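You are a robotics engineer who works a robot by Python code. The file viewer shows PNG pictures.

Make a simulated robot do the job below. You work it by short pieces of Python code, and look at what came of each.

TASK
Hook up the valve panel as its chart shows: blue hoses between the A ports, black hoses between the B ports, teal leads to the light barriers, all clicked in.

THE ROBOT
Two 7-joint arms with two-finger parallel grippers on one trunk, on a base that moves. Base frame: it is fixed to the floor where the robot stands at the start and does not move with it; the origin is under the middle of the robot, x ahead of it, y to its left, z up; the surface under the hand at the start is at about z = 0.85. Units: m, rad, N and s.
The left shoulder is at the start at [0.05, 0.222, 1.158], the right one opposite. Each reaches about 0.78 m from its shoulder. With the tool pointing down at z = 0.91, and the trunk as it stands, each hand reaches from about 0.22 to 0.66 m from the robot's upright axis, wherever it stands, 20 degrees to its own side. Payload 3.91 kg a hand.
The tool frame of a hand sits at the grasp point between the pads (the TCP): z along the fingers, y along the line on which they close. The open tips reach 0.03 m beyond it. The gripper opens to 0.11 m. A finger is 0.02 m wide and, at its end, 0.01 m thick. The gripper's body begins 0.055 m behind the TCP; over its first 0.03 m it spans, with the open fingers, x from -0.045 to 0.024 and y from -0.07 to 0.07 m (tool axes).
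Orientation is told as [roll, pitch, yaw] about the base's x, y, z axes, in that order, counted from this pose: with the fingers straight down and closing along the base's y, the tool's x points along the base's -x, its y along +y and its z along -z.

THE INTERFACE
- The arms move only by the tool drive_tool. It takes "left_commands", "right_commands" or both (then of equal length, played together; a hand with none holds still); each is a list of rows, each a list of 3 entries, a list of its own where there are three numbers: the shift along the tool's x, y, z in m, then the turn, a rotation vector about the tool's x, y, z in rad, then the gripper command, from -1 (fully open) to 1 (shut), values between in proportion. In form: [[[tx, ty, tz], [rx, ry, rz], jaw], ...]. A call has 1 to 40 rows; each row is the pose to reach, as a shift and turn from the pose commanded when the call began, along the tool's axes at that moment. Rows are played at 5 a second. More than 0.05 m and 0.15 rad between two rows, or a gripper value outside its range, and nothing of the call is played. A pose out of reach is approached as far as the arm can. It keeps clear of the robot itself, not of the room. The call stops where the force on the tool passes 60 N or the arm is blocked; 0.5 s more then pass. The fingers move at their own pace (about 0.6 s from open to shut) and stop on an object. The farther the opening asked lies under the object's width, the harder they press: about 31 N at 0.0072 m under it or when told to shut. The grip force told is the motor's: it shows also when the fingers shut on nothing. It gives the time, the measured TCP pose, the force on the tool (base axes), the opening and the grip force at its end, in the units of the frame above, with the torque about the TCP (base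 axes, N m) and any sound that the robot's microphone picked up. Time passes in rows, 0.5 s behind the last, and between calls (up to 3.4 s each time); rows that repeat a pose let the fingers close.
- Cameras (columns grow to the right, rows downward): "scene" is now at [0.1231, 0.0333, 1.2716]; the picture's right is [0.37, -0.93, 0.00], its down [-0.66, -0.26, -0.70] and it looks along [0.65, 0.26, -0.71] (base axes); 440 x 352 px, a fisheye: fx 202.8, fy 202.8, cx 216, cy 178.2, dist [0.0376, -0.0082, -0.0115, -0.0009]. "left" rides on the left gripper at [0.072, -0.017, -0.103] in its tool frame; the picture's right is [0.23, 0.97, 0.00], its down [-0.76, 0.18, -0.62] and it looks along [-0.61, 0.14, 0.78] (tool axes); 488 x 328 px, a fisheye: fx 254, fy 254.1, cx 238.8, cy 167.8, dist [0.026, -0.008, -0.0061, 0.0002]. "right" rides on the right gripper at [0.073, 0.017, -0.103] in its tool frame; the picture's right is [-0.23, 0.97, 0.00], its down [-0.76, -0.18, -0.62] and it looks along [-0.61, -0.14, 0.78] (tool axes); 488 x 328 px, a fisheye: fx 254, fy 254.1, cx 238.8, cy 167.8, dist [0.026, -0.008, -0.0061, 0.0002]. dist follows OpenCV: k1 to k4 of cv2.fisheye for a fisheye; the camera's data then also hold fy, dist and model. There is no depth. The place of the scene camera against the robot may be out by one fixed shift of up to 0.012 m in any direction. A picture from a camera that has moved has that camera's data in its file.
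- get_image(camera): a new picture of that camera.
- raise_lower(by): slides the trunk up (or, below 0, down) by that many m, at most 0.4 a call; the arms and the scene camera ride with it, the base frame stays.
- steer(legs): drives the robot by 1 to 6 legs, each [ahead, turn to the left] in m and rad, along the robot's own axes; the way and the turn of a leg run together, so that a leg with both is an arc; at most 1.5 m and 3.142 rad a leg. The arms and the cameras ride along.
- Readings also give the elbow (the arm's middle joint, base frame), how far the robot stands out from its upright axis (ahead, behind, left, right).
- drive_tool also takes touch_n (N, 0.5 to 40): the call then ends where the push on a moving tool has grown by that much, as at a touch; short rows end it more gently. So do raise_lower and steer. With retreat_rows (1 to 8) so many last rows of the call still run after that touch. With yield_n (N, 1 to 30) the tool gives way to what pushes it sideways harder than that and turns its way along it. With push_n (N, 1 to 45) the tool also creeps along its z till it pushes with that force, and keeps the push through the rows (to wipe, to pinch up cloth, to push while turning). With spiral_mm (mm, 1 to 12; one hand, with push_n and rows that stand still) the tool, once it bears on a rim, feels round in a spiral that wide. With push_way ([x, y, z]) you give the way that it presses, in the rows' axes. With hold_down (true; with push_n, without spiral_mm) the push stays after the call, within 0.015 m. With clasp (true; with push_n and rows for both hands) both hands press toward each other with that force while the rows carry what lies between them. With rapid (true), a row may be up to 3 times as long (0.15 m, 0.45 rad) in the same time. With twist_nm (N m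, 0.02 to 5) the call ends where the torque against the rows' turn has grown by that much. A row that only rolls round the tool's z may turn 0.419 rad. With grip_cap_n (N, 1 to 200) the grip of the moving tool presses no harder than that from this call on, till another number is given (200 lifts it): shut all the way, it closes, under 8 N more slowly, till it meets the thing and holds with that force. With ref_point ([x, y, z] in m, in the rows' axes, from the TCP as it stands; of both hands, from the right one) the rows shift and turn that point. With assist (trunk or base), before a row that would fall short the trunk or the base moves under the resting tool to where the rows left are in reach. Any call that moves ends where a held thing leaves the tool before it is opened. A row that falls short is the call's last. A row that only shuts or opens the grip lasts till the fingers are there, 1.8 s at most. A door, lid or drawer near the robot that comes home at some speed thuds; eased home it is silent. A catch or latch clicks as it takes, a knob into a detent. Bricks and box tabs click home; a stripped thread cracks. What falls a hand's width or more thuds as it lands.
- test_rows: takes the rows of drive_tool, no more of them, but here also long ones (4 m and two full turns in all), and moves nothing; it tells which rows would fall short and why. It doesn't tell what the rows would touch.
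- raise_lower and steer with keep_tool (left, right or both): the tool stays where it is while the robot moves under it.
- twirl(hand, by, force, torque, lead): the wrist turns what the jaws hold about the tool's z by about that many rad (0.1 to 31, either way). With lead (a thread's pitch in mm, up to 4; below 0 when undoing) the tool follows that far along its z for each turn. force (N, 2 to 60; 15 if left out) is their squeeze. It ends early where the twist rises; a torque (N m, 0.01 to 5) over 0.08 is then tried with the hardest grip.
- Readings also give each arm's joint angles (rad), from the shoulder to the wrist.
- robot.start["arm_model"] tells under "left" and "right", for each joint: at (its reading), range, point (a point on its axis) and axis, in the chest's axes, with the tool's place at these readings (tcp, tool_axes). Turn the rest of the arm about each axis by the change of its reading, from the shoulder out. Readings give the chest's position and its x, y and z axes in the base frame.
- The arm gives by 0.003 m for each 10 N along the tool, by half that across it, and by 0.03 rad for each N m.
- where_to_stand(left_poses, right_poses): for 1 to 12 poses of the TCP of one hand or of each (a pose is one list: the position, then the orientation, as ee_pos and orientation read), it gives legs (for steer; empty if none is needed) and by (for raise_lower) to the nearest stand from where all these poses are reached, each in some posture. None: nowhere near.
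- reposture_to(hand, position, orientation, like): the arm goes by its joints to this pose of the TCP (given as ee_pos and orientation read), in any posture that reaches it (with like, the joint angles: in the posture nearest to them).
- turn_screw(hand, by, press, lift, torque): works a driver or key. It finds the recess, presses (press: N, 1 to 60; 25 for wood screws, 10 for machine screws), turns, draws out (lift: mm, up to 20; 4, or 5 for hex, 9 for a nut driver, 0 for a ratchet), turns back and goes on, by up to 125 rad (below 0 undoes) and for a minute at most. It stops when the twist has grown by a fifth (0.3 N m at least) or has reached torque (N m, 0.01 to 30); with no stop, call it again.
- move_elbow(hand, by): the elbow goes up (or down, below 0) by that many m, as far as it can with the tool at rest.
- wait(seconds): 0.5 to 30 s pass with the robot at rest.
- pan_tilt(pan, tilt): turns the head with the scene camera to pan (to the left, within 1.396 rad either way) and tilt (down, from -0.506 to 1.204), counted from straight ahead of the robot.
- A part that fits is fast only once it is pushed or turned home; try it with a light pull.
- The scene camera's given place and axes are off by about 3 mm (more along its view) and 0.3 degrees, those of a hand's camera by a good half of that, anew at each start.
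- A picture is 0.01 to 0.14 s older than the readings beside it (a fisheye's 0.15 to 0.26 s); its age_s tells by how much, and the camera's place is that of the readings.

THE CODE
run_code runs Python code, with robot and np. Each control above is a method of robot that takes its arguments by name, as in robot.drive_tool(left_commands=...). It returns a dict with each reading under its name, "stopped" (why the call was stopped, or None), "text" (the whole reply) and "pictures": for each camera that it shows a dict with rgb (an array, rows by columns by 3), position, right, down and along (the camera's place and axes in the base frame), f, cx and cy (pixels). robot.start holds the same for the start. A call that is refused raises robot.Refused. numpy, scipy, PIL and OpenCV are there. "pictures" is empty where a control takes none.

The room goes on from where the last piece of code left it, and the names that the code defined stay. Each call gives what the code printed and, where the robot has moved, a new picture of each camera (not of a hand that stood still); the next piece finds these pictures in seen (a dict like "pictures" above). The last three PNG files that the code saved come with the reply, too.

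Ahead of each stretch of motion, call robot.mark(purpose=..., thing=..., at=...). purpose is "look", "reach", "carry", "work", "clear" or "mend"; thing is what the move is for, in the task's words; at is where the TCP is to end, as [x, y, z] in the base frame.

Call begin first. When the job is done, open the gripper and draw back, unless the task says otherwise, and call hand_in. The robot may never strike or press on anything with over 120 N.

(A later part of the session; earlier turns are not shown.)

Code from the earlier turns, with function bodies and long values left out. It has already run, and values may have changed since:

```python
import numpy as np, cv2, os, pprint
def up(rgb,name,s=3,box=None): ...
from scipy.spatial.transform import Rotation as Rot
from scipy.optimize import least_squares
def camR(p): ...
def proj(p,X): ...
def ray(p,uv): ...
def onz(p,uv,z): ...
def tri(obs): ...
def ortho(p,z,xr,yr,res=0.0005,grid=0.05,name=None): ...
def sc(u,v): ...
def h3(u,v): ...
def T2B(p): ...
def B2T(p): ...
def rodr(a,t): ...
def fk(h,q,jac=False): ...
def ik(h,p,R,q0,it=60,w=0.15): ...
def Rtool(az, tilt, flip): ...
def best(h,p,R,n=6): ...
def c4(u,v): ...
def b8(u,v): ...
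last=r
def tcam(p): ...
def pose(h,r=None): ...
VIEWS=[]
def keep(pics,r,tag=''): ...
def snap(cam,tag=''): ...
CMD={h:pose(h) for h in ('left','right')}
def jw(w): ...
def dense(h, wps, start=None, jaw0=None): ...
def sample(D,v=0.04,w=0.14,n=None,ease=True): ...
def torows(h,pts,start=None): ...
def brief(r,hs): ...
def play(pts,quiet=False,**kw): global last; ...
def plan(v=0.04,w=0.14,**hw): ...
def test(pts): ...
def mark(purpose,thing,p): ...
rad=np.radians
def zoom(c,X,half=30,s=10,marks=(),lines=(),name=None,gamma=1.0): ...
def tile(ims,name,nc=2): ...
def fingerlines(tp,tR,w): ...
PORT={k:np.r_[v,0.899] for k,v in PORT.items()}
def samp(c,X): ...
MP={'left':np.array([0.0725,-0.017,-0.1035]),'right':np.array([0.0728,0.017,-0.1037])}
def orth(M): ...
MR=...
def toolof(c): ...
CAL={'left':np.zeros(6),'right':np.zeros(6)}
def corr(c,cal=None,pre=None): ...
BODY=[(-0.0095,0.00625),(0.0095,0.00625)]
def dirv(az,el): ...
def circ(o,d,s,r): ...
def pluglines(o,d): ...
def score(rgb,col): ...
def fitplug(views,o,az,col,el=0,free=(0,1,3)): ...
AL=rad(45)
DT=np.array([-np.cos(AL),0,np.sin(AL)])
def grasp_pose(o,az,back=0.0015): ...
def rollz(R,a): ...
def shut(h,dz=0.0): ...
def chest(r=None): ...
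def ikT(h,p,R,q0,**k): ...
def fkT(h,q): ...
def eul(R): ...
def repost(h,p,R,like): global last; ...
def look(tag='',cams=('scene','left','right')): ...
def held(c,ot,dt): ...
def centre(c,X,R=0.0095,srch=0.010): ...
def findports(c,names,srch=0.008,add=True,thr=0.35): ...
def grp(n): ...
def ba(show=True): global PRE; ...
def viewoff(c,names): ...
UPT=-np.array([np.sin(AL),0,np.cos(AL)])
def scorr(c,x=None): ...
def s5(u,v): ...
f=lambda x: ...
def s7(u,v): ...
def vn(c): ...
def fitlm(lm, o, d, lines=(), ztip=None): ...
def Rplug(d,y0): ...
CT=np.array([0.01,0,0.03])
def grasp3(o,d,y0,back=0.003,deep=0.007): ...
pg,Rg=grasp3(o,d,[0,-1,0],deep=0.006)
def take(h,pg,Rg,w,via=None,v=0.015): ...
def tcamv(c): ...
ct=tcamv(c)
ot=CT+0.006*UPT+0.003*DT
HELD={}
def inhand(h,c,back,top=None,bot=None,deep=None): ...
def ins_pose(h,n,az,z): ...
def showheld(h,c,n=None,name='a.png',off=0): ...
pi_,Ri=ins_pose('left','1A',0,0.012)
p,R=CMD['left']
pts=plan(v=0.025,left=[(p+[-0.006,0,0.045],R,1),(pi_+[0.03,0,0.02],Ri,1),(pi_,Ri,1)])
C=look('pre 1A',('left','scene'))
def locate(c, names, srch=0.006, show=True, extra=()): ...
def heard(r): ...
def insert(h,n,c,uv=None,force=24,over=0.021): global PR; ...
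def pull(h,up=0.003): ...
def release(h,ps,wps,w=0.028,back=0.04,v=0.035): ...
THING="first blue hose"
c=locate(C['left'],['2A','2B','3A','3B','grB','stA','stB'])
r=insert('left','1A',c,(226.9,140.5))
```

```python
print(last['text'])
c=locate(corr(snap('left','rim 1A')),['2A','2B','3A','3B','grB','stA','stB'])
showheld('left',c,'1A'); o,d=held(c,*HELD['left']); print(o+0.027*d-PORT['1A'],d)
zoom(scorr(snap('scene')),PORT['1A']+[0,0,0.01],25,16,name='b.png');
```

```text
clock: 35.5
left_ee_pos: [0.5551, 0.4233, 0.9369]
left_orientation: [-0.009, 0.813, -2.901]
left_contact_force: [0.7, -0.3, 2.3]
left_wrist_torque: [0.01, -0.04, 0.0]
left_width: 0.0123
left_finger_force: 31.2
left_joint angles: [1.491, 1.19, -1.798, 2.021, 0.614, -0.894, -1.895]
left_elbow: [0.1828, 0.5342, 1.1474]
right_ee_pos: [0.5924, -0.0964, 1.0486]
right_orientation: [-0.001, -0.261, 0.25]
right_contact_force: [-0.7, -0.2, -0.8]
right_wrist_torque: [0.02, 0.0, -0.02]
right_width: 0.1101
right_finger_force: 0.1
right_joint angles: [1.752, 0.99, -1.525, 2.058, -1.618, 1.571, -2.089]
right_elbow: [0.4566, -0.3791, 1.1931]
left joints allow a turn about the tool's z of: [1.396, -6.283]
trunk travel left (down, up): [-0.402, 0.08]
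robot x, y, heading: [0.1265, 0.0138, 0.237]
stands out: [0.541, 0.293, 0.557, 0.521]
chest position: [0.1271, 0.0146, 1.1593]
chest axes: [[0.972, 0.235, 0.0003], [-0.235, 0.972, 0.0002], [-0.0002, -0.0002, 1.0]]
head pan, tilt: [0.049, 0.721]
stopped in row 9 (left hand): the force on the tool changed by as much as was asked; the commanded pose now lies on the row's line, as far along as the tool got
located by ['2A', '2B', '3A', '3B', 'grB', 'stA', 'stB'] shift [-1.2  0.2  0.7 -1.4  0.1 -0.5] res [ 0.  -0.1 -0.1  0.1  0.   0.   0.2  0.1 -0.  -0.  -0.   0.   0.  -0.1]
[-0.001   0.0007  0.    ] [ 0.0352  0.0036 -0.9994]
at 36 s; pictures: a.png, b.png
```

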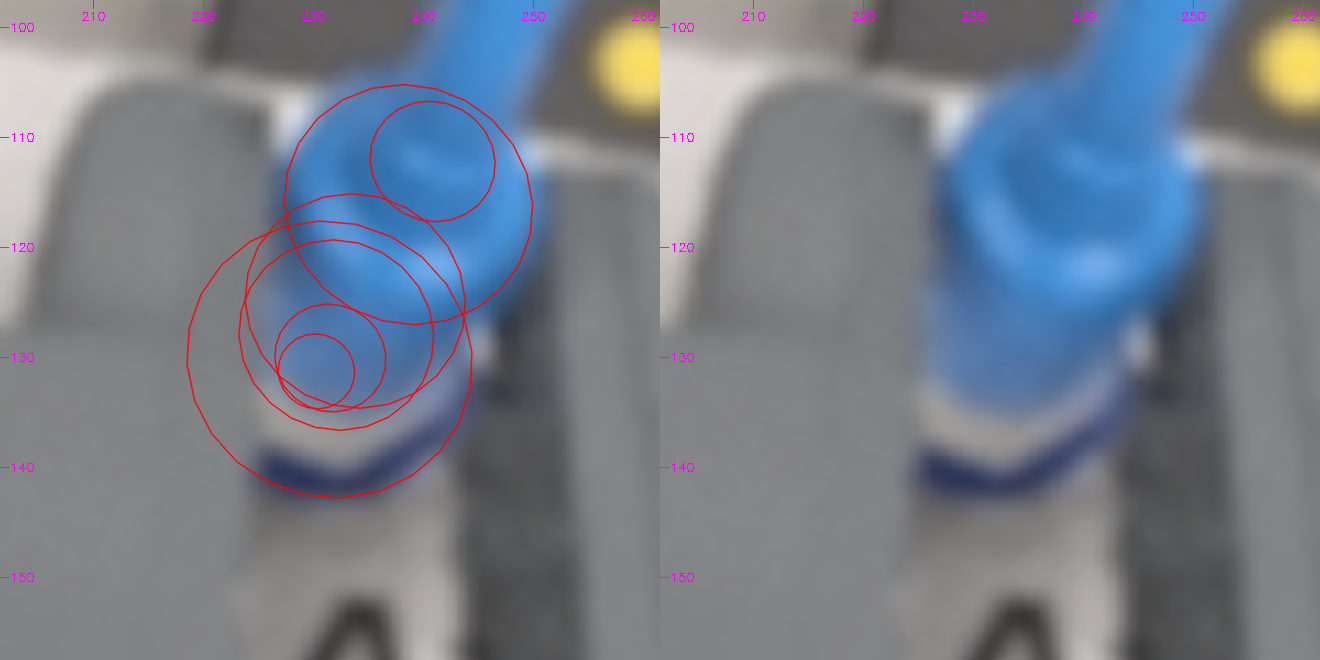

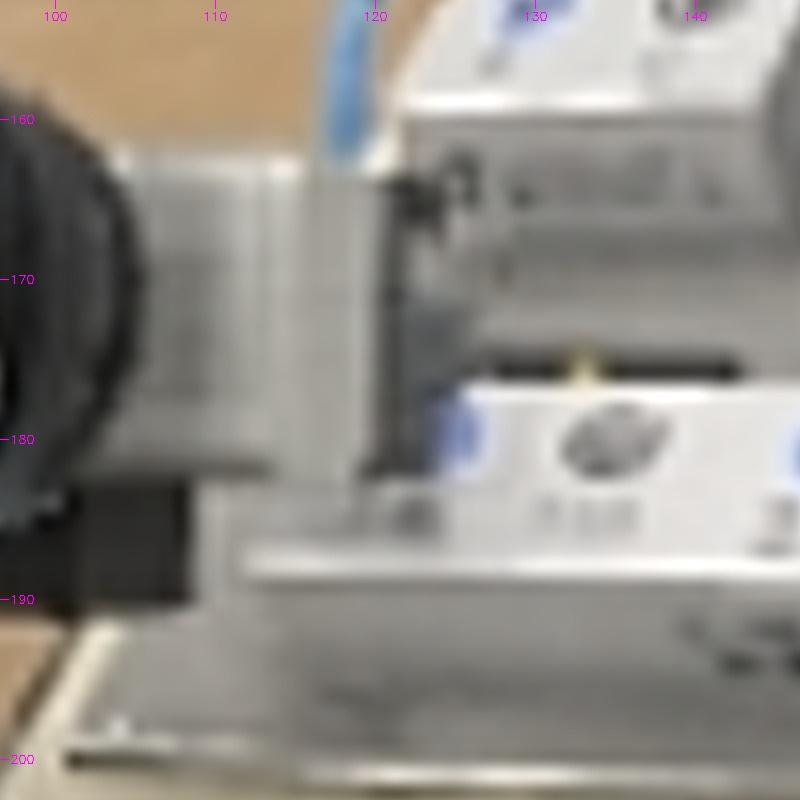

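```python
inhand('left',c,0.003,103.7,135.4); o,d=held(c,*HELD['left']); print(o+0.027*d-PORT['1A'],d)
CMD['left']=(c['tp']-[0,0,0.0005],c['tR'])
pi_,Ri=ins_pose('left','1A',0,0.002); print(pi_-c['tp'])
mark("mend","first blue hose into 1A",pi_)
p,R=CMD['left']
r=play({'left':[(p+[0,0,0.003],R,1),(pi_,Ri,1),(pi_,Ri,1)]})
c=locate(corr(snap('left','rim 1A')),['2A','2B','3A','3B','grB','stA','stB'])
showheld('left',c,'1A'); o,d=held(c,*HELD['left']); print(o+0.027*d-PORT['1A'],d)
```

```text
deep 0.0063 tilt -0.076 extent [103.8299 135.2631]
[-0.0031  0.0007  0.0001] [-0.0491  0.0037 -0.9988]
[ 0.001  -0.0006  0.0009]
left p [0.644  0.2723 0.9397] dp [ 0.1 -0.1 -0.2] dR [-0.001  0.007 -0.002] F [ 0.6  0.  -0.6] w 0.0123 g 31.4 q [ 1.47  1.2  -1.79  2.03  0.54 -0.88 -1.84]
t 36.6 chest [ 0.127  -0.0172  1.1595] stopped None ["left joints allow a turn about the tool's z of: [1.571, -6.283]"]
located by ['2A', '2B', '3A', '3B', 'grB', 'stA', 'stB'] shift [-1.1  0.3  0.9 -2.1 -0.2  0.6] res [-0.1  0.  -0.1  0.2  0.1 -0.1  0.2  0.   0.   0.  -0.1 -0.   0.  -0.1]
[-0.0005 -0.0002  0.0018] [-0.0085 -0.0009 -1.    ]
at 37 s; pictures: scene, a.png
```

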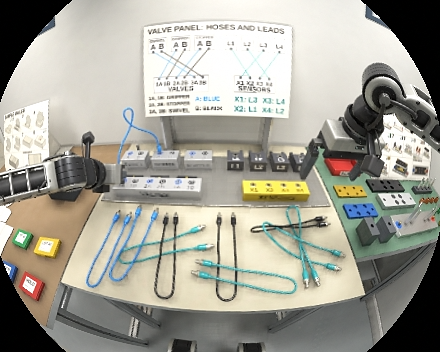

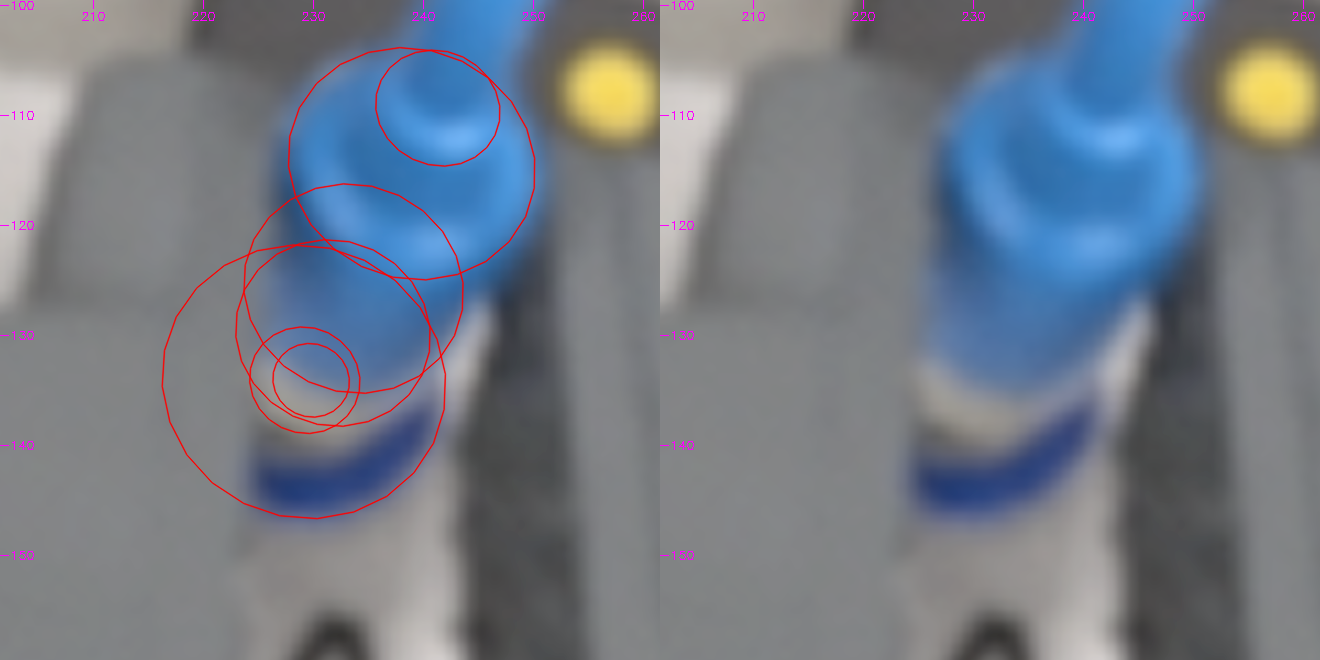

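```python
def spiral(h,force=22,mm=3,n=5):
    global last
    p,R=CMD[h]; way=list(map(float,R.T@[0,0,-1.]))
    r=robot.drive_tool(**{h+'_commands':[[[0,0,0],[0,0,0],1.0]]*n},push_n=force,spiral_mm=mm,push_way=way); last=r; brief(r,[h]); return r
mark("work","first blue hose into 1A",pi_-[0,0,0.013])
r=spiral('left')
c=locate(corr(snap('left','in 1A')),['2A','2B','3A','3B','grB','stA','stB'])
showheld('left',c,'1A'); o,d=held(c,*HELD['left']); print(o+0.027*d-PORT['1A'],d)
```

```text
left p [0.6435 0.2721 0.9244] dp [ -0.4  -0.3 -15.5] dR [ 0.006 -0.074  0.008] F [-0.2  0.5  2.7] w 0.0123 g 30.5 q [ 1.38  1.2  -1.78  2.04  0.32 -0.86 -1.7 ]
t 40.4 chest [ 0.1266 -0.0172  1.1592] stopped stopped in row 5 (left hand): it sank and bears again, or is held from two sides; the commanded pose is now the measured one ["left joints allow a turn about the tool's z of: [1.745, -6.283]", 'the left tool went since the first touch: [-0.0016, -0.0005, -0.0082]', 'heard: snap', 'stopped in row 5 (left hand): it sank and bears again, or is held from two sides; the commanded pose is now the measured one']
located by ['2A', '2B', '3A', '3B', 'grB', 'stA'] shift [ 0.7 -0.2  0.6 -0.6 -0.4 -0.1] res [ 0.1 -0.1 -0.1  0.  -0.1 -0.1  0.2  0.   0.1 -0.  -0.1  0. ]
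[ 0.0024  0.0002 -0.011 ] [ 0.0724  0.0028 -0.9974]
at 40 s; pictures: scene, left, a.png
```

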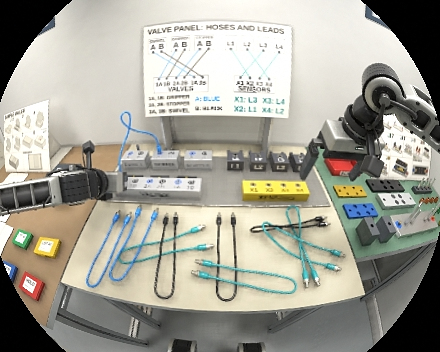

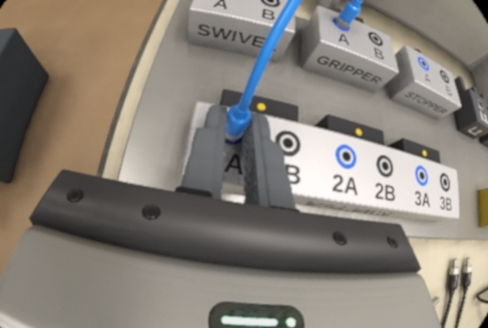

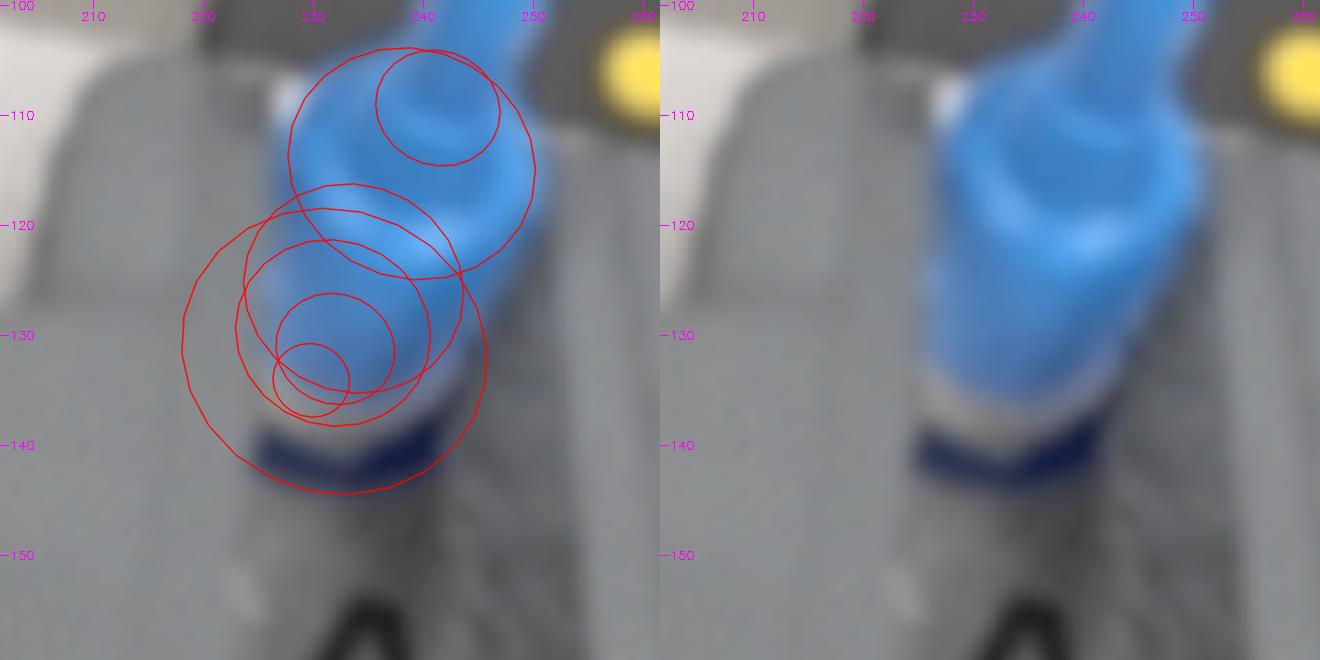

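```python
CMD['left']=(c['tp'],c['tR']); p,R=CMD['left']
r=play({'left':[(p+[0,0,0.0015],R,1)]+[(p+[0,0,0.0035],R,1)]*3}); print('pull',B2T(r['left_mean force']),heard(r)); ps=p+[0,0,0.0005]
W={i:vn(corr(VIEWS[i],pre=PRE)) for i in (1,2,4,5,7,8,14)}
for o0,az0 in [((0.556,0.266),-0.1),((0.552,0.230),-0.1),((0.583,0.206),0),((0.574,0.156),-0.14)]:
    print(fitplug([W[7],W[5],W[2],W[4],W[14]],np.r_[o0,0.857],az0,'blue',free=(0,1,2,3)))
for o0,az0 in [((0.558,0.122),0),((0.561,0.097),0.1)]:
    print(fitplug([W[5],W[4]],np.r_[o0,0.857],az0,'black'))
```

```text
left p [0.6439 0.2722 0.9246] dp [ 0.6 -0.1 -4. ] dR [-0.002  0.007 -0.003] F [-0.7 -2.1 -4.5] w 0.0123 g 30.9 q [ 1.38  1.2  -1.78  2.04  0.34 -0.86 -1.72]
t 41.3 chest [ 0.1272 -0.0172  1.1594] stopped None ["left joints allow a turn about the tool's z of: [1.745, -6.283]"]
pull [-0.9955 -1.6758 -3.67  ] []
(array([0.5545, 0.2677, 0.8583]), np.float64(-0.10835687299866077), np.float64(0.0), np.float64(0.10047735029252804))
(array([0.551 , 0.2321, 0.8583]), np.float64(-0.12036972072911568), np.float64(0.0), np.float64(0.11423571166935548))
(array([0.5815, 0.208 , 0.8579]), np.float64(-0.01890233525555868), np.float64(0.0), np.float64(0.09606183064520339))
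(array([0.5729, 0.1581, 0.857 ]), np.float64(-0.135904576691407), np.float64(0.0), np.float64(0.3141186295840228))
(array([0.5584, 0.1229, 0.857 ]), np.float64(0.049396780818859815), np.float64(0.0), np.float64(0.2442721027549666))
(array([0.5615, 0.0982, 0.857 ]), np.float64(0.18507375179776847), np.float64(0.0), np.float64(0.22891661327470123))
at 41 s; pictures: scene
```

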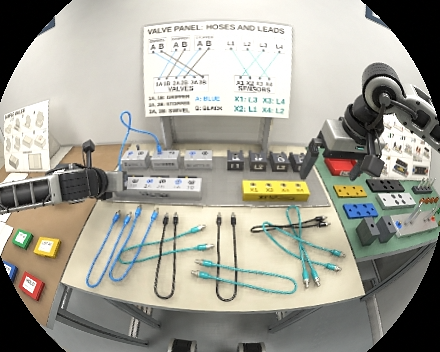

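```python
ZP=0.858
def grasp_flat(o,az,back=0.003,deep=0.0052):
    R=Rtool(az,AL,0); return o-back*dirv(az,0)-R@(CT+deep*UPT),R
o=np.array([0.5547,0.2675,ZP]); az=-0.105; pg,Rg=grasp_flat(o,az); R=CMD['left'][1]
wps=[(np.array([0.585,0.272,0.975]),rollz(R,-0.7),jw(0.026)),(np.array([0.555,0.27,0.965]),rollz(Rg,1.2),jw(0.024)),(pg+[0,0,0.045],rollz(Rg,0.15),jw(0.023)),(pg+[0,0,0.016],Rg,jw(0.023))]
test(plan(left=[(ps-0.04*R[:,2],R,jw(0.028))]+wps+[(pg,Rg,jw(0.023))]))
def release(h,ps,wps,nxt=None,w=0.028,back=0.035,v=0.035,**kw):
    R=CMD[h][1]; mark("clear",THING,ps-back*R[:,2])
    pts=[(ps,R,1),(ps,R,jw(w)),(ps,R,jw(w))]+sample(dense(h,[(ps-back*R[:,2],R,jw(w))],start=(ps,R),jaw0=jw(w)),0.018,ease=False)
    r=play({h:pts},quiet=True); print('released, F',B2T(r[h+'_contact_force']).round(1),heard(r))
    if wps and not r['stopped']:
        mark("reach",nxt[0],nxt[1]); r=play(plan(v=v,**{h:wps}),**kw)
    return r
r=release('left',ps,wps,("second blue hose, first plug",pg))
C=look('pre b2',('left','scene')); c=C['left']
print(fitplug([c],o,az,'blue'),c['tp']-CMD['left'][0])
tile([zoom(c,o,40,8,lines=pluglines(o,dirv(az,0))),zoom(scorr(C['scene']),(150,160),64,5)],'a.png')
```

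```text
25 rows: every row is in reach
released, F [1.1 0.6 0. ] []
left p [0.5394 0.2686 0.8948] dp [ 1.8 -0.7 -2.3] dR [-0.    -0.002  0.003] F [ 0.  -0.7  0.5] w 0.0233 g 0.1 q [ 1.06  1.42 -1.59  2.31  0.34 -0.85  1.3 ]
t 48.2 chest [ 0.1269 -0.0172  1.1616] stopped None ["left joints allow a turn about the tool's z of: [4.363, -1.745]"]
(array([0.5495, 0.2687, 0.858 ]), np.float64(-0.09149872849756273), np.float64(0.0), np.float64(0.1705970729546339)) [ 0.0018  0.0004 -0.0018]
at 48 s; pictures: scene, left, a.png
```

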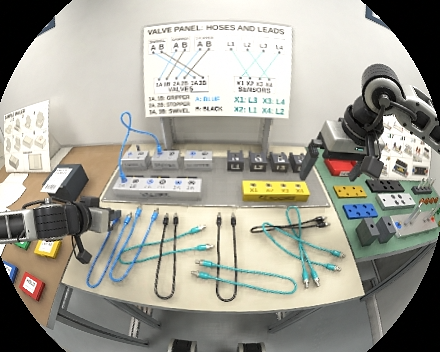

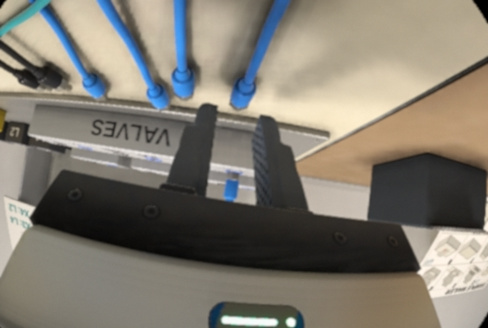

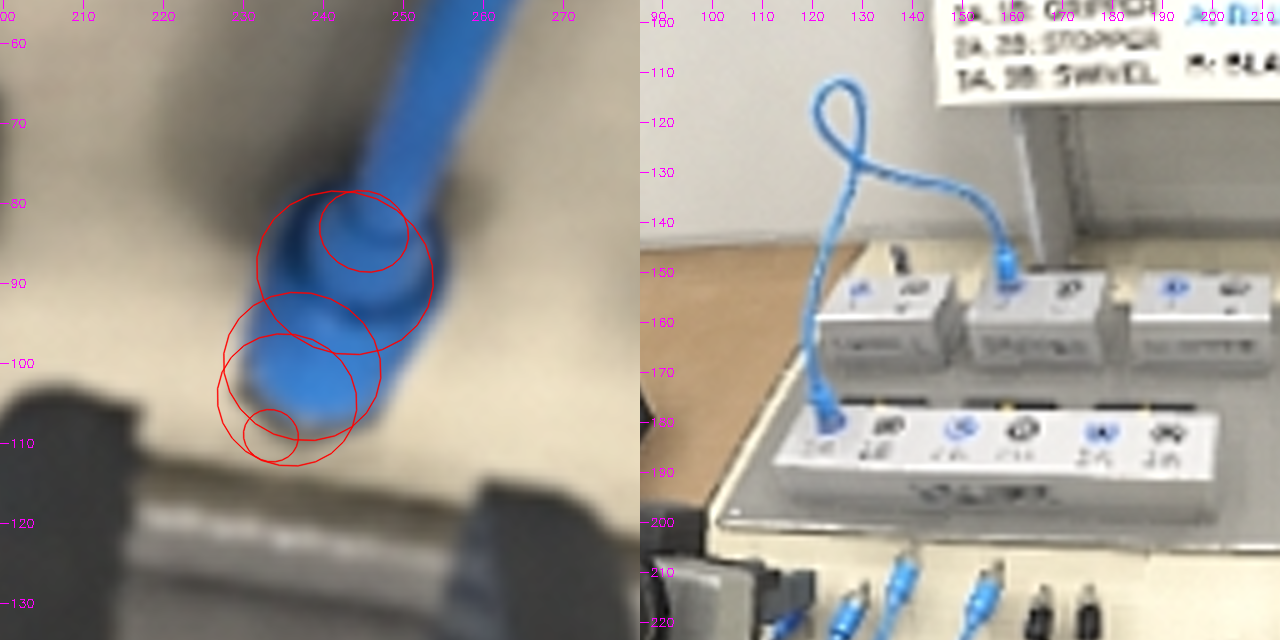

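```python
THING="second blue hose"
pg=pg+[-0.0008,0.0008,0.0006]
r=take('left',pg,Rg,0.023,v=0.01)
assert 0.011<r['left_width']<0.014
c=corr(snap('left','held')); inhand('left',c,0.003,deep=0.0052); cg=c
def carry_flat(h,n,az,sg,z=0.012,mid=None,go=True):
    pi_,Ri=ins_pose(h,n,az,z); pg,Rg=CMD[h]
    # total turn from Rg to Ri, going round in the sense sg about the tool's z
    rv=Rot.from_matrix(Rg.T@Ri).as_rotvec(); a=np.linalg.norm(rv)
    if rv[2]*sg<0: rv=rv/a*(a-2*np.pi)
    Rk=lambda t:Rg@Rot.from_rotvec(rv*t).as_matrix()
    m=mid if mid is not None else np.r_[0.7*pg[:2]+0.3*pi_[:2],0.955]
    wp=[(pg+[0,0,0.035],Rk(0.03),1),(m,Rk(0.45),1),(np.r_[0.25*m[:2]+0.75*pi_[:2],max(m[2],pi_[2]+0.015)],Rk(0.9),1),(pi_,Ri,1)]
    pts=plan(v=0.03,**{h:wp}); t=test(pts)
    if go and 'every row' in t['text']:
        mark("carry",THING+" to "+n,pi_); return play(pts)
    return pts
r=carry_flat('left','2A',0,1)
C=look('pre 2A',('left','scene')); ALLP=list(PORT); USED={'1A','grA'}
def free(ex=()): return [n for n in ALLP if n not in USED and n not in ex]
c=locate(C['left'],free(['2A'])); showheld('left',c,'2A')
zoom(scorr(C['scene']),(140,180),75,6,name='b.png');
```

```text
left p [0.5385 0.2701 0.8809] dp [ 1.6 -0.  -0.8] dR [ 0.001 -0.004 -0.001] F [ 0.1  0.2 -0.1] w 0.0124 g 30.7 q [ 1.02  1.41 -1.61  2.28  0.27 -0.83  1.34]
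t 50.2 chest [ 0.1269 -0.0172  1.1616] stopped None ["left joints allow a turn about the tool's z of: [4.538, -1.745]"]
deep 0.0052 tilt 0.000 extent [102.5226 132.2989]
24 rows: every row is in reach
left p [0.6438 0.189  0.9508] dp [-0.5  0.4 -0.8] dR [ 0.    -0.003  0.003] F [-0.8  1.1 -0.5] w 0.0125 g 31.1 q [ 1.6   0.94 -1.86  2.05  0.65 -1.09 -1.7 ]
t 55.5 chest [ 0.1261 -0.0171  1.1564] stopped None ["left joints allow a turn about the tool's z of: [1.745, -6.109]"]
located by ['1B', '3A', '3B', 'stA', 'stB', 'X1', 'X2', 'L1'] shift [-0.4  0.5  1.1 -1.  -0.2  1.1] res [-0.4 -0.  -0.1 -0.1  0.1  0.1  0.2  0.4  0.1  0.2  0.1 -0.3 -0.  -0.3  0.  -0. ]
at 56 s; pictures: scene, left, a.png, b.png
```

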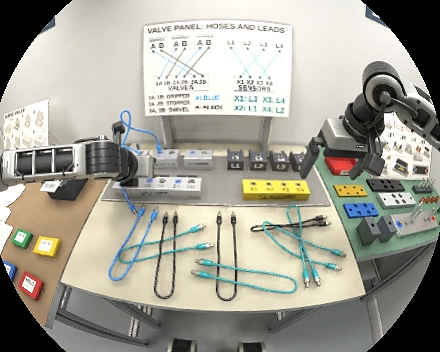

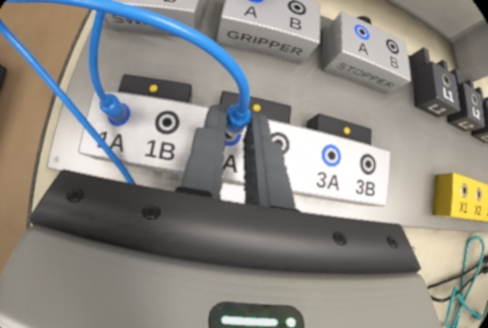

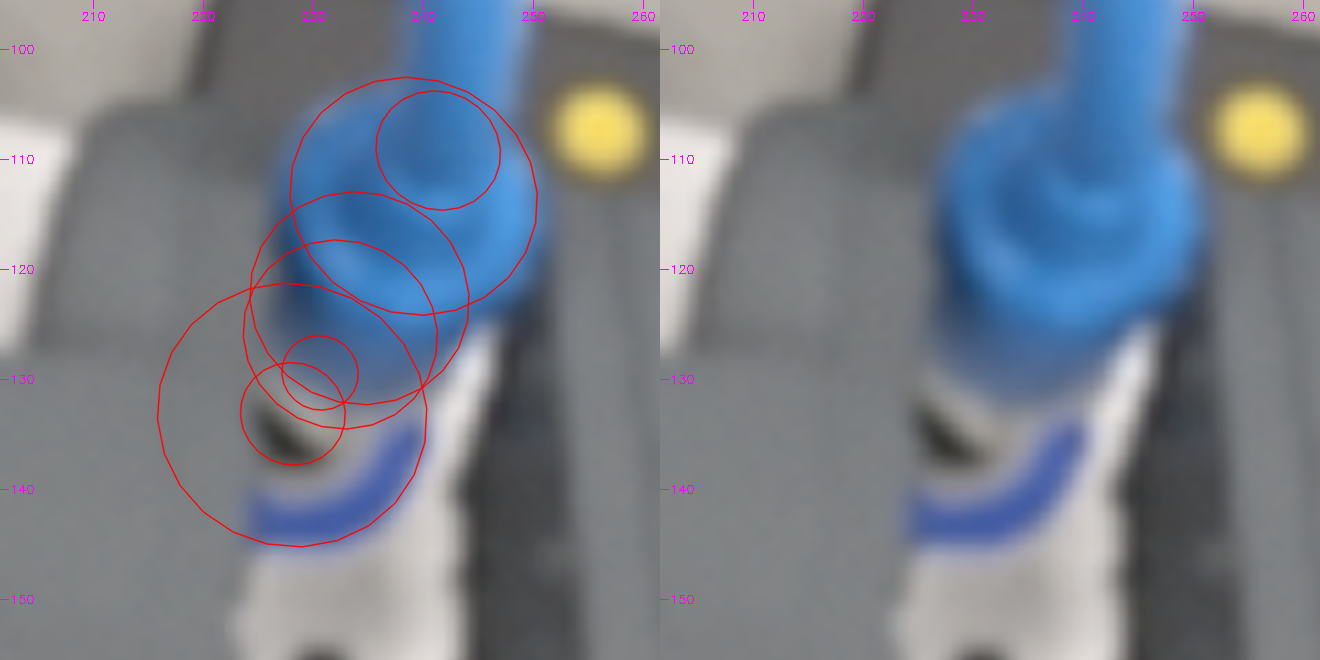

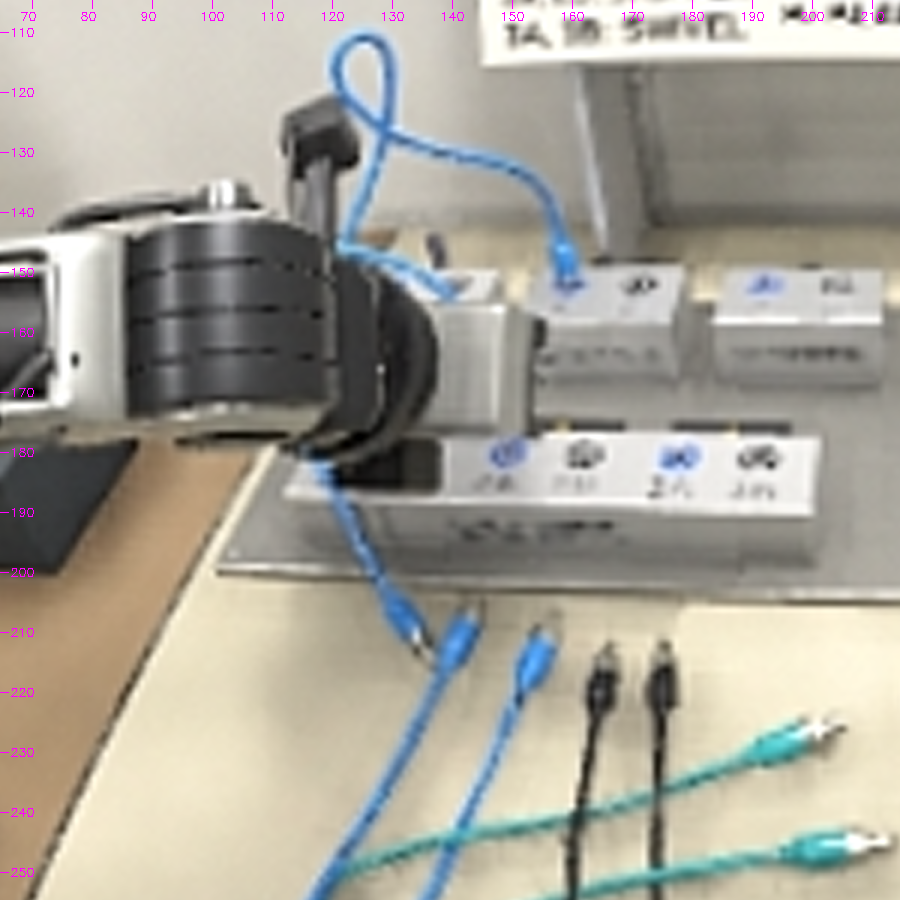

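```python
YO={'left':-0.0003,'right':0.0}
def rebase(h,n=None):
    c=locate(corr(snap(h,'seat')),free([n]),show=False); return c
def plugin(h,n,c,uv=None,force=22,mm=3):
    global last
    ot,dt=HELD[h]; o,d=held(c,ot+[0,YO[h],0],dt); tip=o+0.027*d
    tgt=PORT[n] if uv is None else onz(c,np.array(uv,float),PORT[n][2])
    # from here on CMD is counted in the frame of the located view
    CMD[h]=(c['tp'],c['tR']); p,R=CMD[h]
    rv=np.cross(d,[0,0,-1.]); R2=Rot.from_rotvec(rv).as_matrix()@R; p2=tgt-R2@(ot+[0,YO[h],0]+0.027*dt)
    print('correction',((tgt-tip)*1000).round(1),'turn',rv.round(3))
    mark("work",THING+" into "+n,p2-[0,0,0.011]); hz=(tip-tgt)[2]
    play({h:[(p2+[0,0,max(0.004,hz*0.55)],R2,1),(p2+[0,0,0.002],R2,1)]},quiet=True)
    r=spiral(h,force,mm); c2=rebase(h,n); CMD[h]=(c2['tp'],c2['tR'])
    o,d=held(c2,ot,dt); print('tip rel. port',((o+0.027*d-PORT[n])*1000).round(1))
    return r,c2
def pull(h,up=0.004):
    p,R=CMD[h]; r=play({h:[(p+[0,0,0.002],R,1)]+[(p+[0,0,up],R,1)]*3},quiet=True); F=B2T(r[h+'_mean force']); print('pull',F.round(1),heard(r)); return F[2],p+[0,0,0.0005]
inhand('left',c,0.003,103.0,132.3)
r,c2=plugin('left','2A',c)
if heard(r): Fz,ps=pull('left')
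```

```text
deep 0.0054 tilt 0.017 extent [102.9745 132.3271]
correction [ -0.3   0.1 -11.1] turn [0.001 0.02  0.   ]
left p [0.6446 0.188  0.9272] dp [ -0.1  -0.2 -14.8] dR [ 0.003 -0.073 -0.001] F [-1.1  0.1  2.1] w 0.0125 g 30.9 q [ 1.51  0.94 -1.87  2.04  0.48 -1.07 -1.62]
t 61.7 chest [ 0.1257 -0.0171  1.1561] stopped stopped in row 5 (left hand): it sank and bears again, or is held from two sides; the commanded pose is now the measured one ["left joints allow a turn about the tool's z of: [1.92, -6.109]", 'the left tool went since the first touch: [-0.0015, -0.0007, -0.008]', 'heard: snap', 'stopped in row 5 (left hand): it sank and bears again, or is held from two sides; the commanded pose is now the measured one']
tip rel. port [  2.1   0.2 -10.9]
pull [-1.8 -1.3 -6.3] []
at 63 s; pictures: scene, left
```

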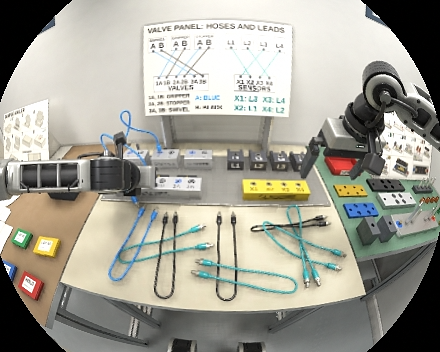

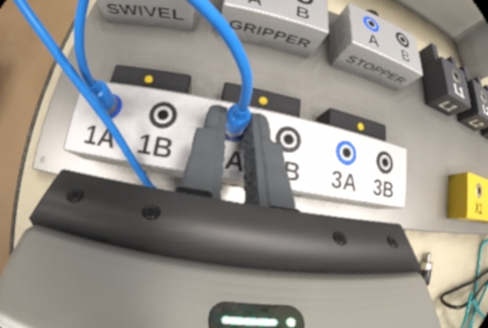

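```python
USED.add('2A')
r=release('left',ps,[(np.array([0.545,0.185,0.995]),Rtool(0,rad(42),1),jw(0.04))],("second blue hose, second plug",[0.56,0.22,0.9]))
C=look('after 2A',('left','scene')); c=locate(C['left'],free()); cs=scorr(C['scene'])
up(c['rgb'],'a.png',2.5); zoom(cs,(130,175),70,6,name='b.png');
```

```text
released, F [-0.   0.3  0. ] []
left p [0.5467 0.1854 0.9919] dp [ 1.7  0.4 -3.1] dR [-0.003  0.007  0.004] F [-0.2  0.  -0.4] w 0.0405 g 0.0 q [ 1.67  1.1  -1.78  2.42  0.78 -1.33 -1.67]
t 65.9 chest [ 0.1261 -0.0171  1.1564] stopped None ["left joints allow a turn about the tool's z of: [1.571, -6.109]"]
located by ['1B', '2B', '3A', '3B', 'X1', 'X2', 'X3', 'L1'] shift [-1.7 -0.3  0.8 -2.7 -0.3  1. ] res [-0.1  0.1 -0.2 -0.   0.1 -0.   0.2  0.1 -0.1 -0.1  0.1 -0.  -0.  -0.1  0.1  0. ]
at 66 s; pictures: scene, left, a.png, b.png
```

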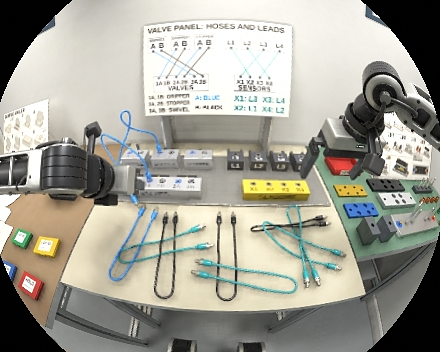

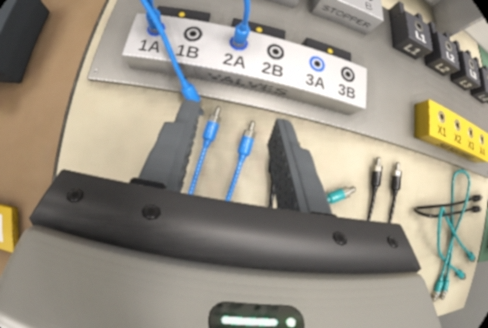

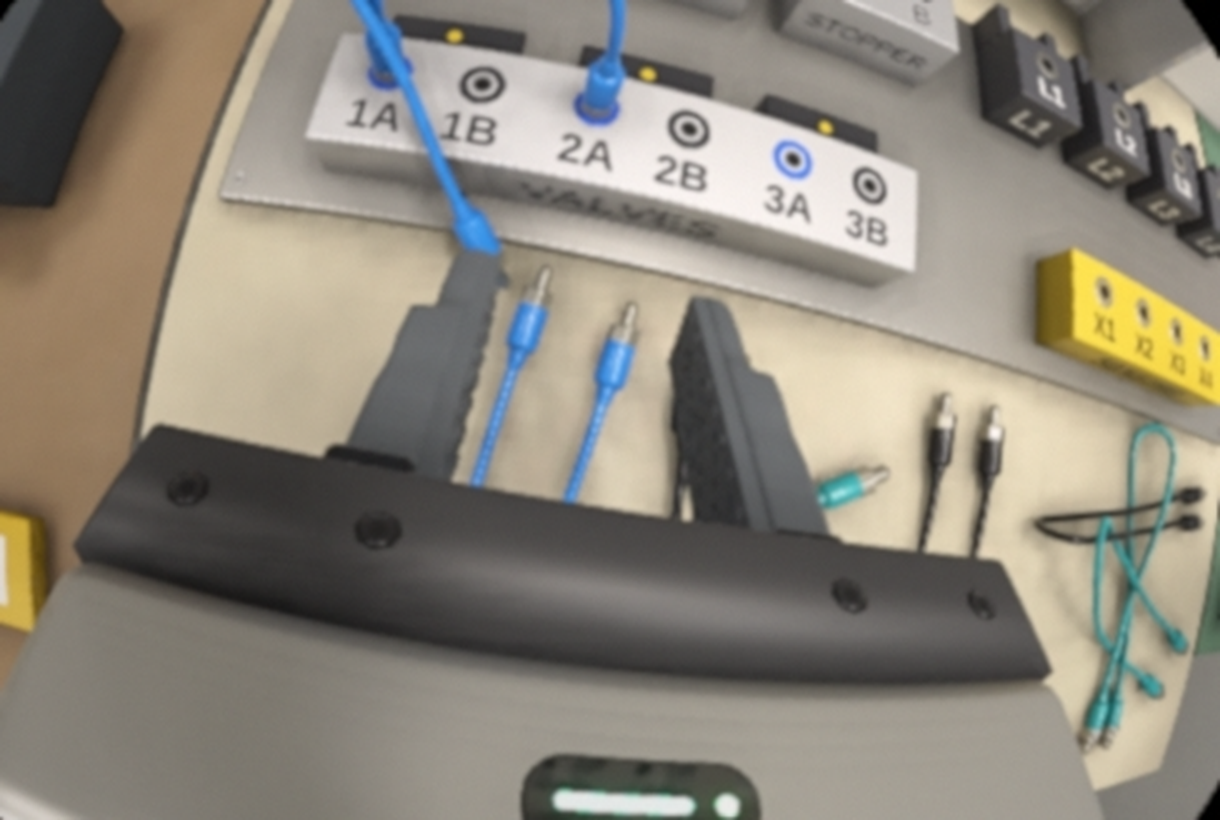

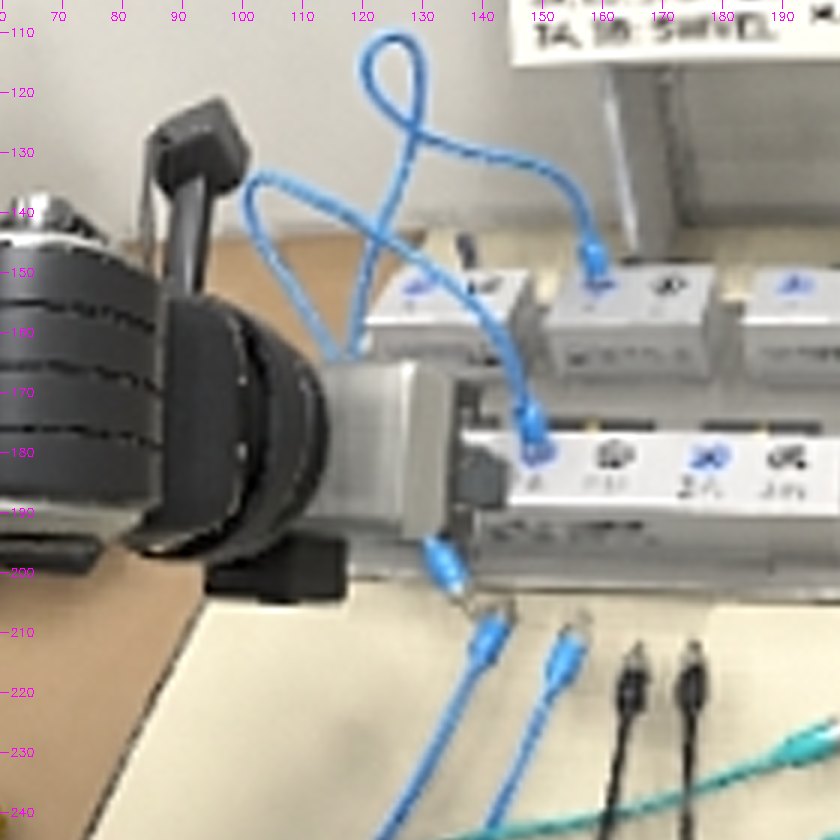

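```python
tile([zoom(c,(190,92),26,12),zoom(cs,(133,198),13,24)],'a.png')
def fitlm(lm,o,d,lines=(),ztip=None):
    a=np.cross(d,[0.31,0.52,0.8]); a/=np.linalg.norm(a); b=np.cross(d,a)
    def un(x): dd=d+x[3]*a+x[4]*b; return x[:3],dd/np.linalg.norm(dd)
    def res(x):
        oo,dd=un(x); e=[(proj(c,oo+s*dd)-uv)/sg for c,s,uv,sg in lm]
        for c,uv,sg in lines:
            n=np.cross(oo-c['position'],dd); n/=np.linalg.norm(n); e.append([254*(n@ray(c,np.array(uv,float)))/sg])
        if ztip is not None: e.append([((oo+0.027*dd)[2]-ztip)/0.0015])
        return np.concatenate(e)
    s=least_squares(res,np.r_[o,0,0],x_scale=[.001,.001,.001,.05,.05]); oo,dd=un(s.x)
    try: sd=np.sqrt(np.diag(np.linalg.inv(s.jac.T@s.jac)))
    except Exception: sd=None
    print('o',oo,'d',dd.round(3),'tip',oo+0.027*dd,'res',s.fun.round(1),'sd',sd); return oo,dd
def showfit(views,o,d,name='a.png'):
    L=pluglines(o,d)+[np.array([o-t*d for t in np.linspace(0,0.05,6)])]
    tile([zoom(v,o,13 if v['cam']=='scene' else 26,20 if v['cam']=='scene' else 10,lines=L) for v in views],name,3)
```

```text
at 66 s; pictures: a.png
```

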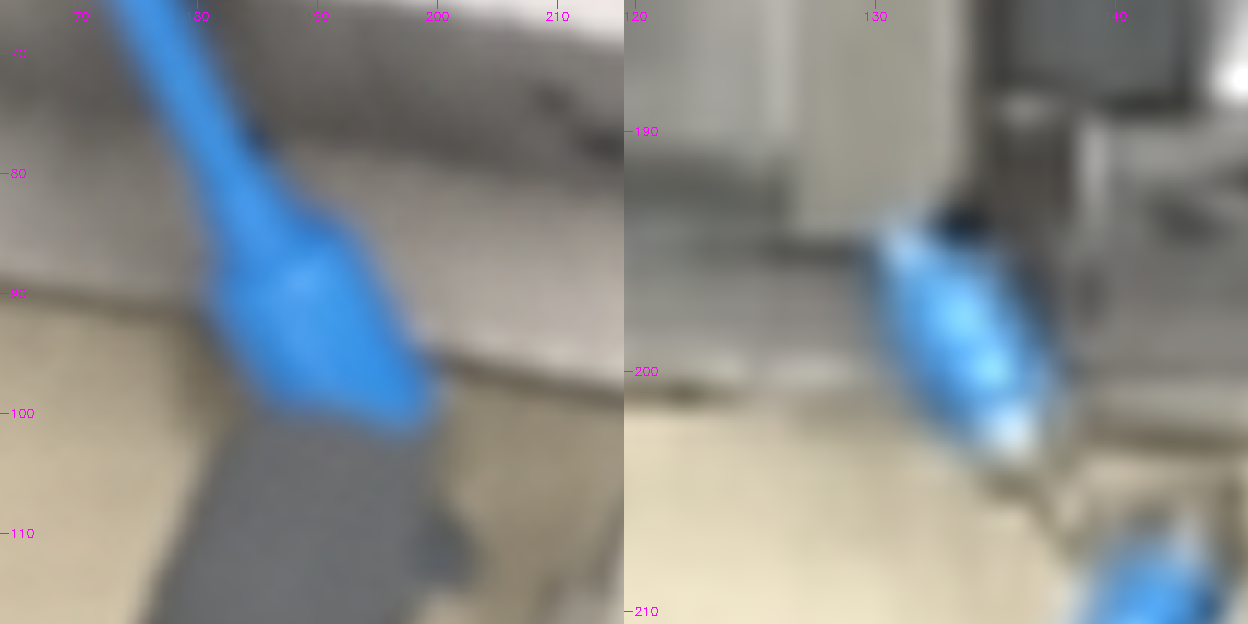

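```python
o,d=fitlm([(c,0.027,(200.5,112),1),(c,-0.0095,(187,87.3),1),(cs,0.0,(133.7,199.3),0.7),(cs,0.027,(138.5,207),1.5)],np.array([0.6,0.24,0.875]),np.array([-0.4,-0.5,-0.75]),[(c,(176,67),1.2)],ztip=0.8535)
showfit([c,cs],o,d)
def boxpts(x,y,z,n=(3,3,3)): return np.stack(np.meshgrid(np.linspace(*x,n[0]),np.linspace(*y,n[1]),np.linspace(*z,n[2])),-1).reshape(-1,3)
def handpts(h,w):
    sgn=-1 if h=='left' else 1; L=[]
    for s_ in (1,-1):
        L.append(boxpts((-.01,.01),(s_*w/2,s_*(w/2+.011)),(0.008,0.03),(3,2,4))); L.append(boxpts((-.011,.011),(s_*w/2,s_*(w/2+.019)),(-0.055,0.008),(3,3,7)))
    L.append(boxpts((-.025,.024),(-.07,.07),(-.11,-.055),(5,15,5))); L.append(boxpts((-.045,-.025),(-.03,.03),(-.09,-.055),(3,7,4)))
    L.append(boxpts((.06,.095),(sgn*.017-.016,sgn*.017+.016),(-.128,-.095))); L.append(boxpts((-.04,.04),(-.04,.04),(-.24,-.11),(3,3,5)))
    return np.vstack(L)
BOX=[((0.34,0.95),(-1,1),(0,0.852)),((0.61,0.85),(-.345,.345),(0,0.856)),((0.63,0.685),(0.043,0.297),(0,0.8955)),((0.685,0.704),(0.05,0.285),(0,0.887)),((0.764,0.85),(0.015,0.322),(0,0.9022)),((0.635,0.688),(-0.267,-0.075),(0,0.8912)),((0.768,0.84),(-0.305,-0.035),(0,0.8996)),((0.90,0.95),(-0.26,0.28),(0,1.35)),((0.62,0.80),(0.45,0.58),(0,0.935))]
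def clear(X,boxes=None):
    B=list(BOX)+[((PORT[n][0]-.006,PORT[n][0]+.006),(PORT[n][1]-.006,PORT[n][1]+.006),(0,PORT[n][2]+.036)) for n in USED]
    best_=1
    for b in B:
        lo=np.array([t[0] for t in b]); hi=np.array([t[1] for t in b]); q=np.maximum(lo-X,X-hi)
        best_=min(best_,(np.linalg.norm(np.maximum(q,0),axis=1)+np.minimum(q.max(1),0)).min())
    return best_
def track(h,p,R,q0=None,steps=8):
    # follow a straight way from the present pose with the model; returns the joints and the error at the end
    q=np.array(last[h+'_joint angles'] if q0 is None else q0); p0,R0_,_=fkT(h,q); rv=Rot.from_matrix(R@R0_.T).as_rotvec()
    for t in np.linspace(0,1,steps+1)[1:]: q,e,m=ikT(h,p0+(p-p0)*t,Rot.from_rotvec(rv*t).as_matrix()@R0_,q,it=14,w=0.05)
    return q,e,m
def options(h,o,d,n=None,step=20,w=0.028):
    y0=np.cross(d,[1,0,0]); y0/=np.linalg.norm(y0); out={}
    for a_ in range(-180,180,step):
        y=Rot.from_rotvec(d*rad(a_)).apply(y0); p,R=grasp3(o,d,y,deep=0.0062); cl=clear(handpts(h,w)@R.T+p)
        if cl<-0.002: continue
        q,e,m=track(h,p,R); out[a_]=(p,R)
        print(a_,'z',R[:,2].round(2),'y',R[:,1].round(2),'clear %.3f'%cl,'turn %.2f'%Rot.from_matrix(R@CMD[h][1].T).magnitude(),'ik %.3f margin %.2f'%(e,m),q.round(1))
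    return out
opt=options('left',o,d)
```

```text
o [0.6101 0.2235 0.8752] d [-0.392 -0.454 -0.8  ] tip [0.5995 0.2112 0.8535] res [-0.  -0.   0.   0.   0.1 -0.1  0.1  0.3 -0.   0. ] sd [0.0011 0.0007 0.0018 0.0455 0.0547]
-40 z [ 0.22 -0.03 -0.97] y [ 0.59 -0.79  0.16] clear -0.000 turn 0.83 ik 0.000 margin 0.68 [ 1.5  1.  -1.7  1.8  1.3 -1.2 -1.6]
-20 z [ 0.33 -0.24 -0.91] y [ 0.31 -0.88  0.35] clear 0.006 turn 0.65 ik 0.000 margin 0.61 [ 1.4  1.1 -1.7  1.9  1.3 -0.9 -1.9]
0 z [ 0.37 -0.46 -0.81] y [ 0.   -0.87  0.49] clear 0.004 turn 0.62 ik 0.000 margin 0.51 [ 1.4  1.2 -1.7  1.9  1.6 -0.7 -2.5]
20 z [ 0.33 -0.66 -0.67] y [-0.31 -0.75  0.58] clear 0.001 turn 0.77 ik 0.078 margin 0.03 [ 0.9  1.2 -1.1  1.7  2.  -0.8 -3. ]
at 66 s; pictures: a.png
```

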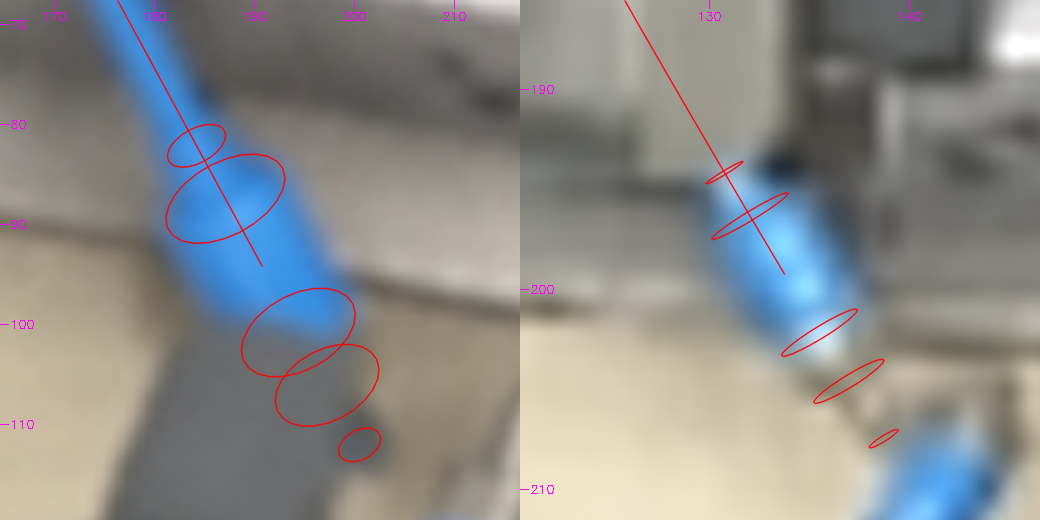

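```python
def approach(h,o,d,y,w=0.028,via=None,dist=0.03,**kw):
    global pg,Rg
    pg,Rg=grasp3(o,d,y,deep=0.0062); pp_=pg-dist*Rg[:,2]+0.008*(Rg@UPT)
    mark("reach",THING+", second plug",pg)
    pts=plan(v=0.025,**{h:(via or [])+[(pp_,Rg,jw(w))]}); t=test(pts)
    if 'every row' not in t['text']: return
    r=play(pts,**kw); C=look('pre',(h,'scene')); c=locate(C[h],free()); CMD[h]=(c['tp'],Rg)
    tile([zoom(c,o,26,11,lines=pluglines(o,d)+[np.array([o,o-0.04*d])]),zoom(c,o,26,11)],'a.png'); return c
y=opt[-20][1][:,1]; c_old=c
c=approach('left',o,d,y)
```

```text
7 rows: every row is in reach
left p [0.5823 0.2352 0.9294] dp [ 1.5  0.2 -1.5] dR [-0.004  0.007 -0.001] F [-0.4 -0.3  0.5] w 0.0283 g 0.1 q [ 1.58  1.19 -1.78  1.99  1.41 -0.98 -1.91]
t 67.7 chest [ 0.1261 -0.0178  1.1573] stopped None ["left joints allow a turn about the tool's z of: [1.047, -4.887]"]
located by ['1B', '2B', '3A', '3B'] shift [ 0.3 -0.  -0.2 -0.9  0.   2.3] res [-0.1  0.2 -0.1 -0.1  0.  -0.1  0.2  0.1]
at 68 s; pictures: scene, left, a.png
```

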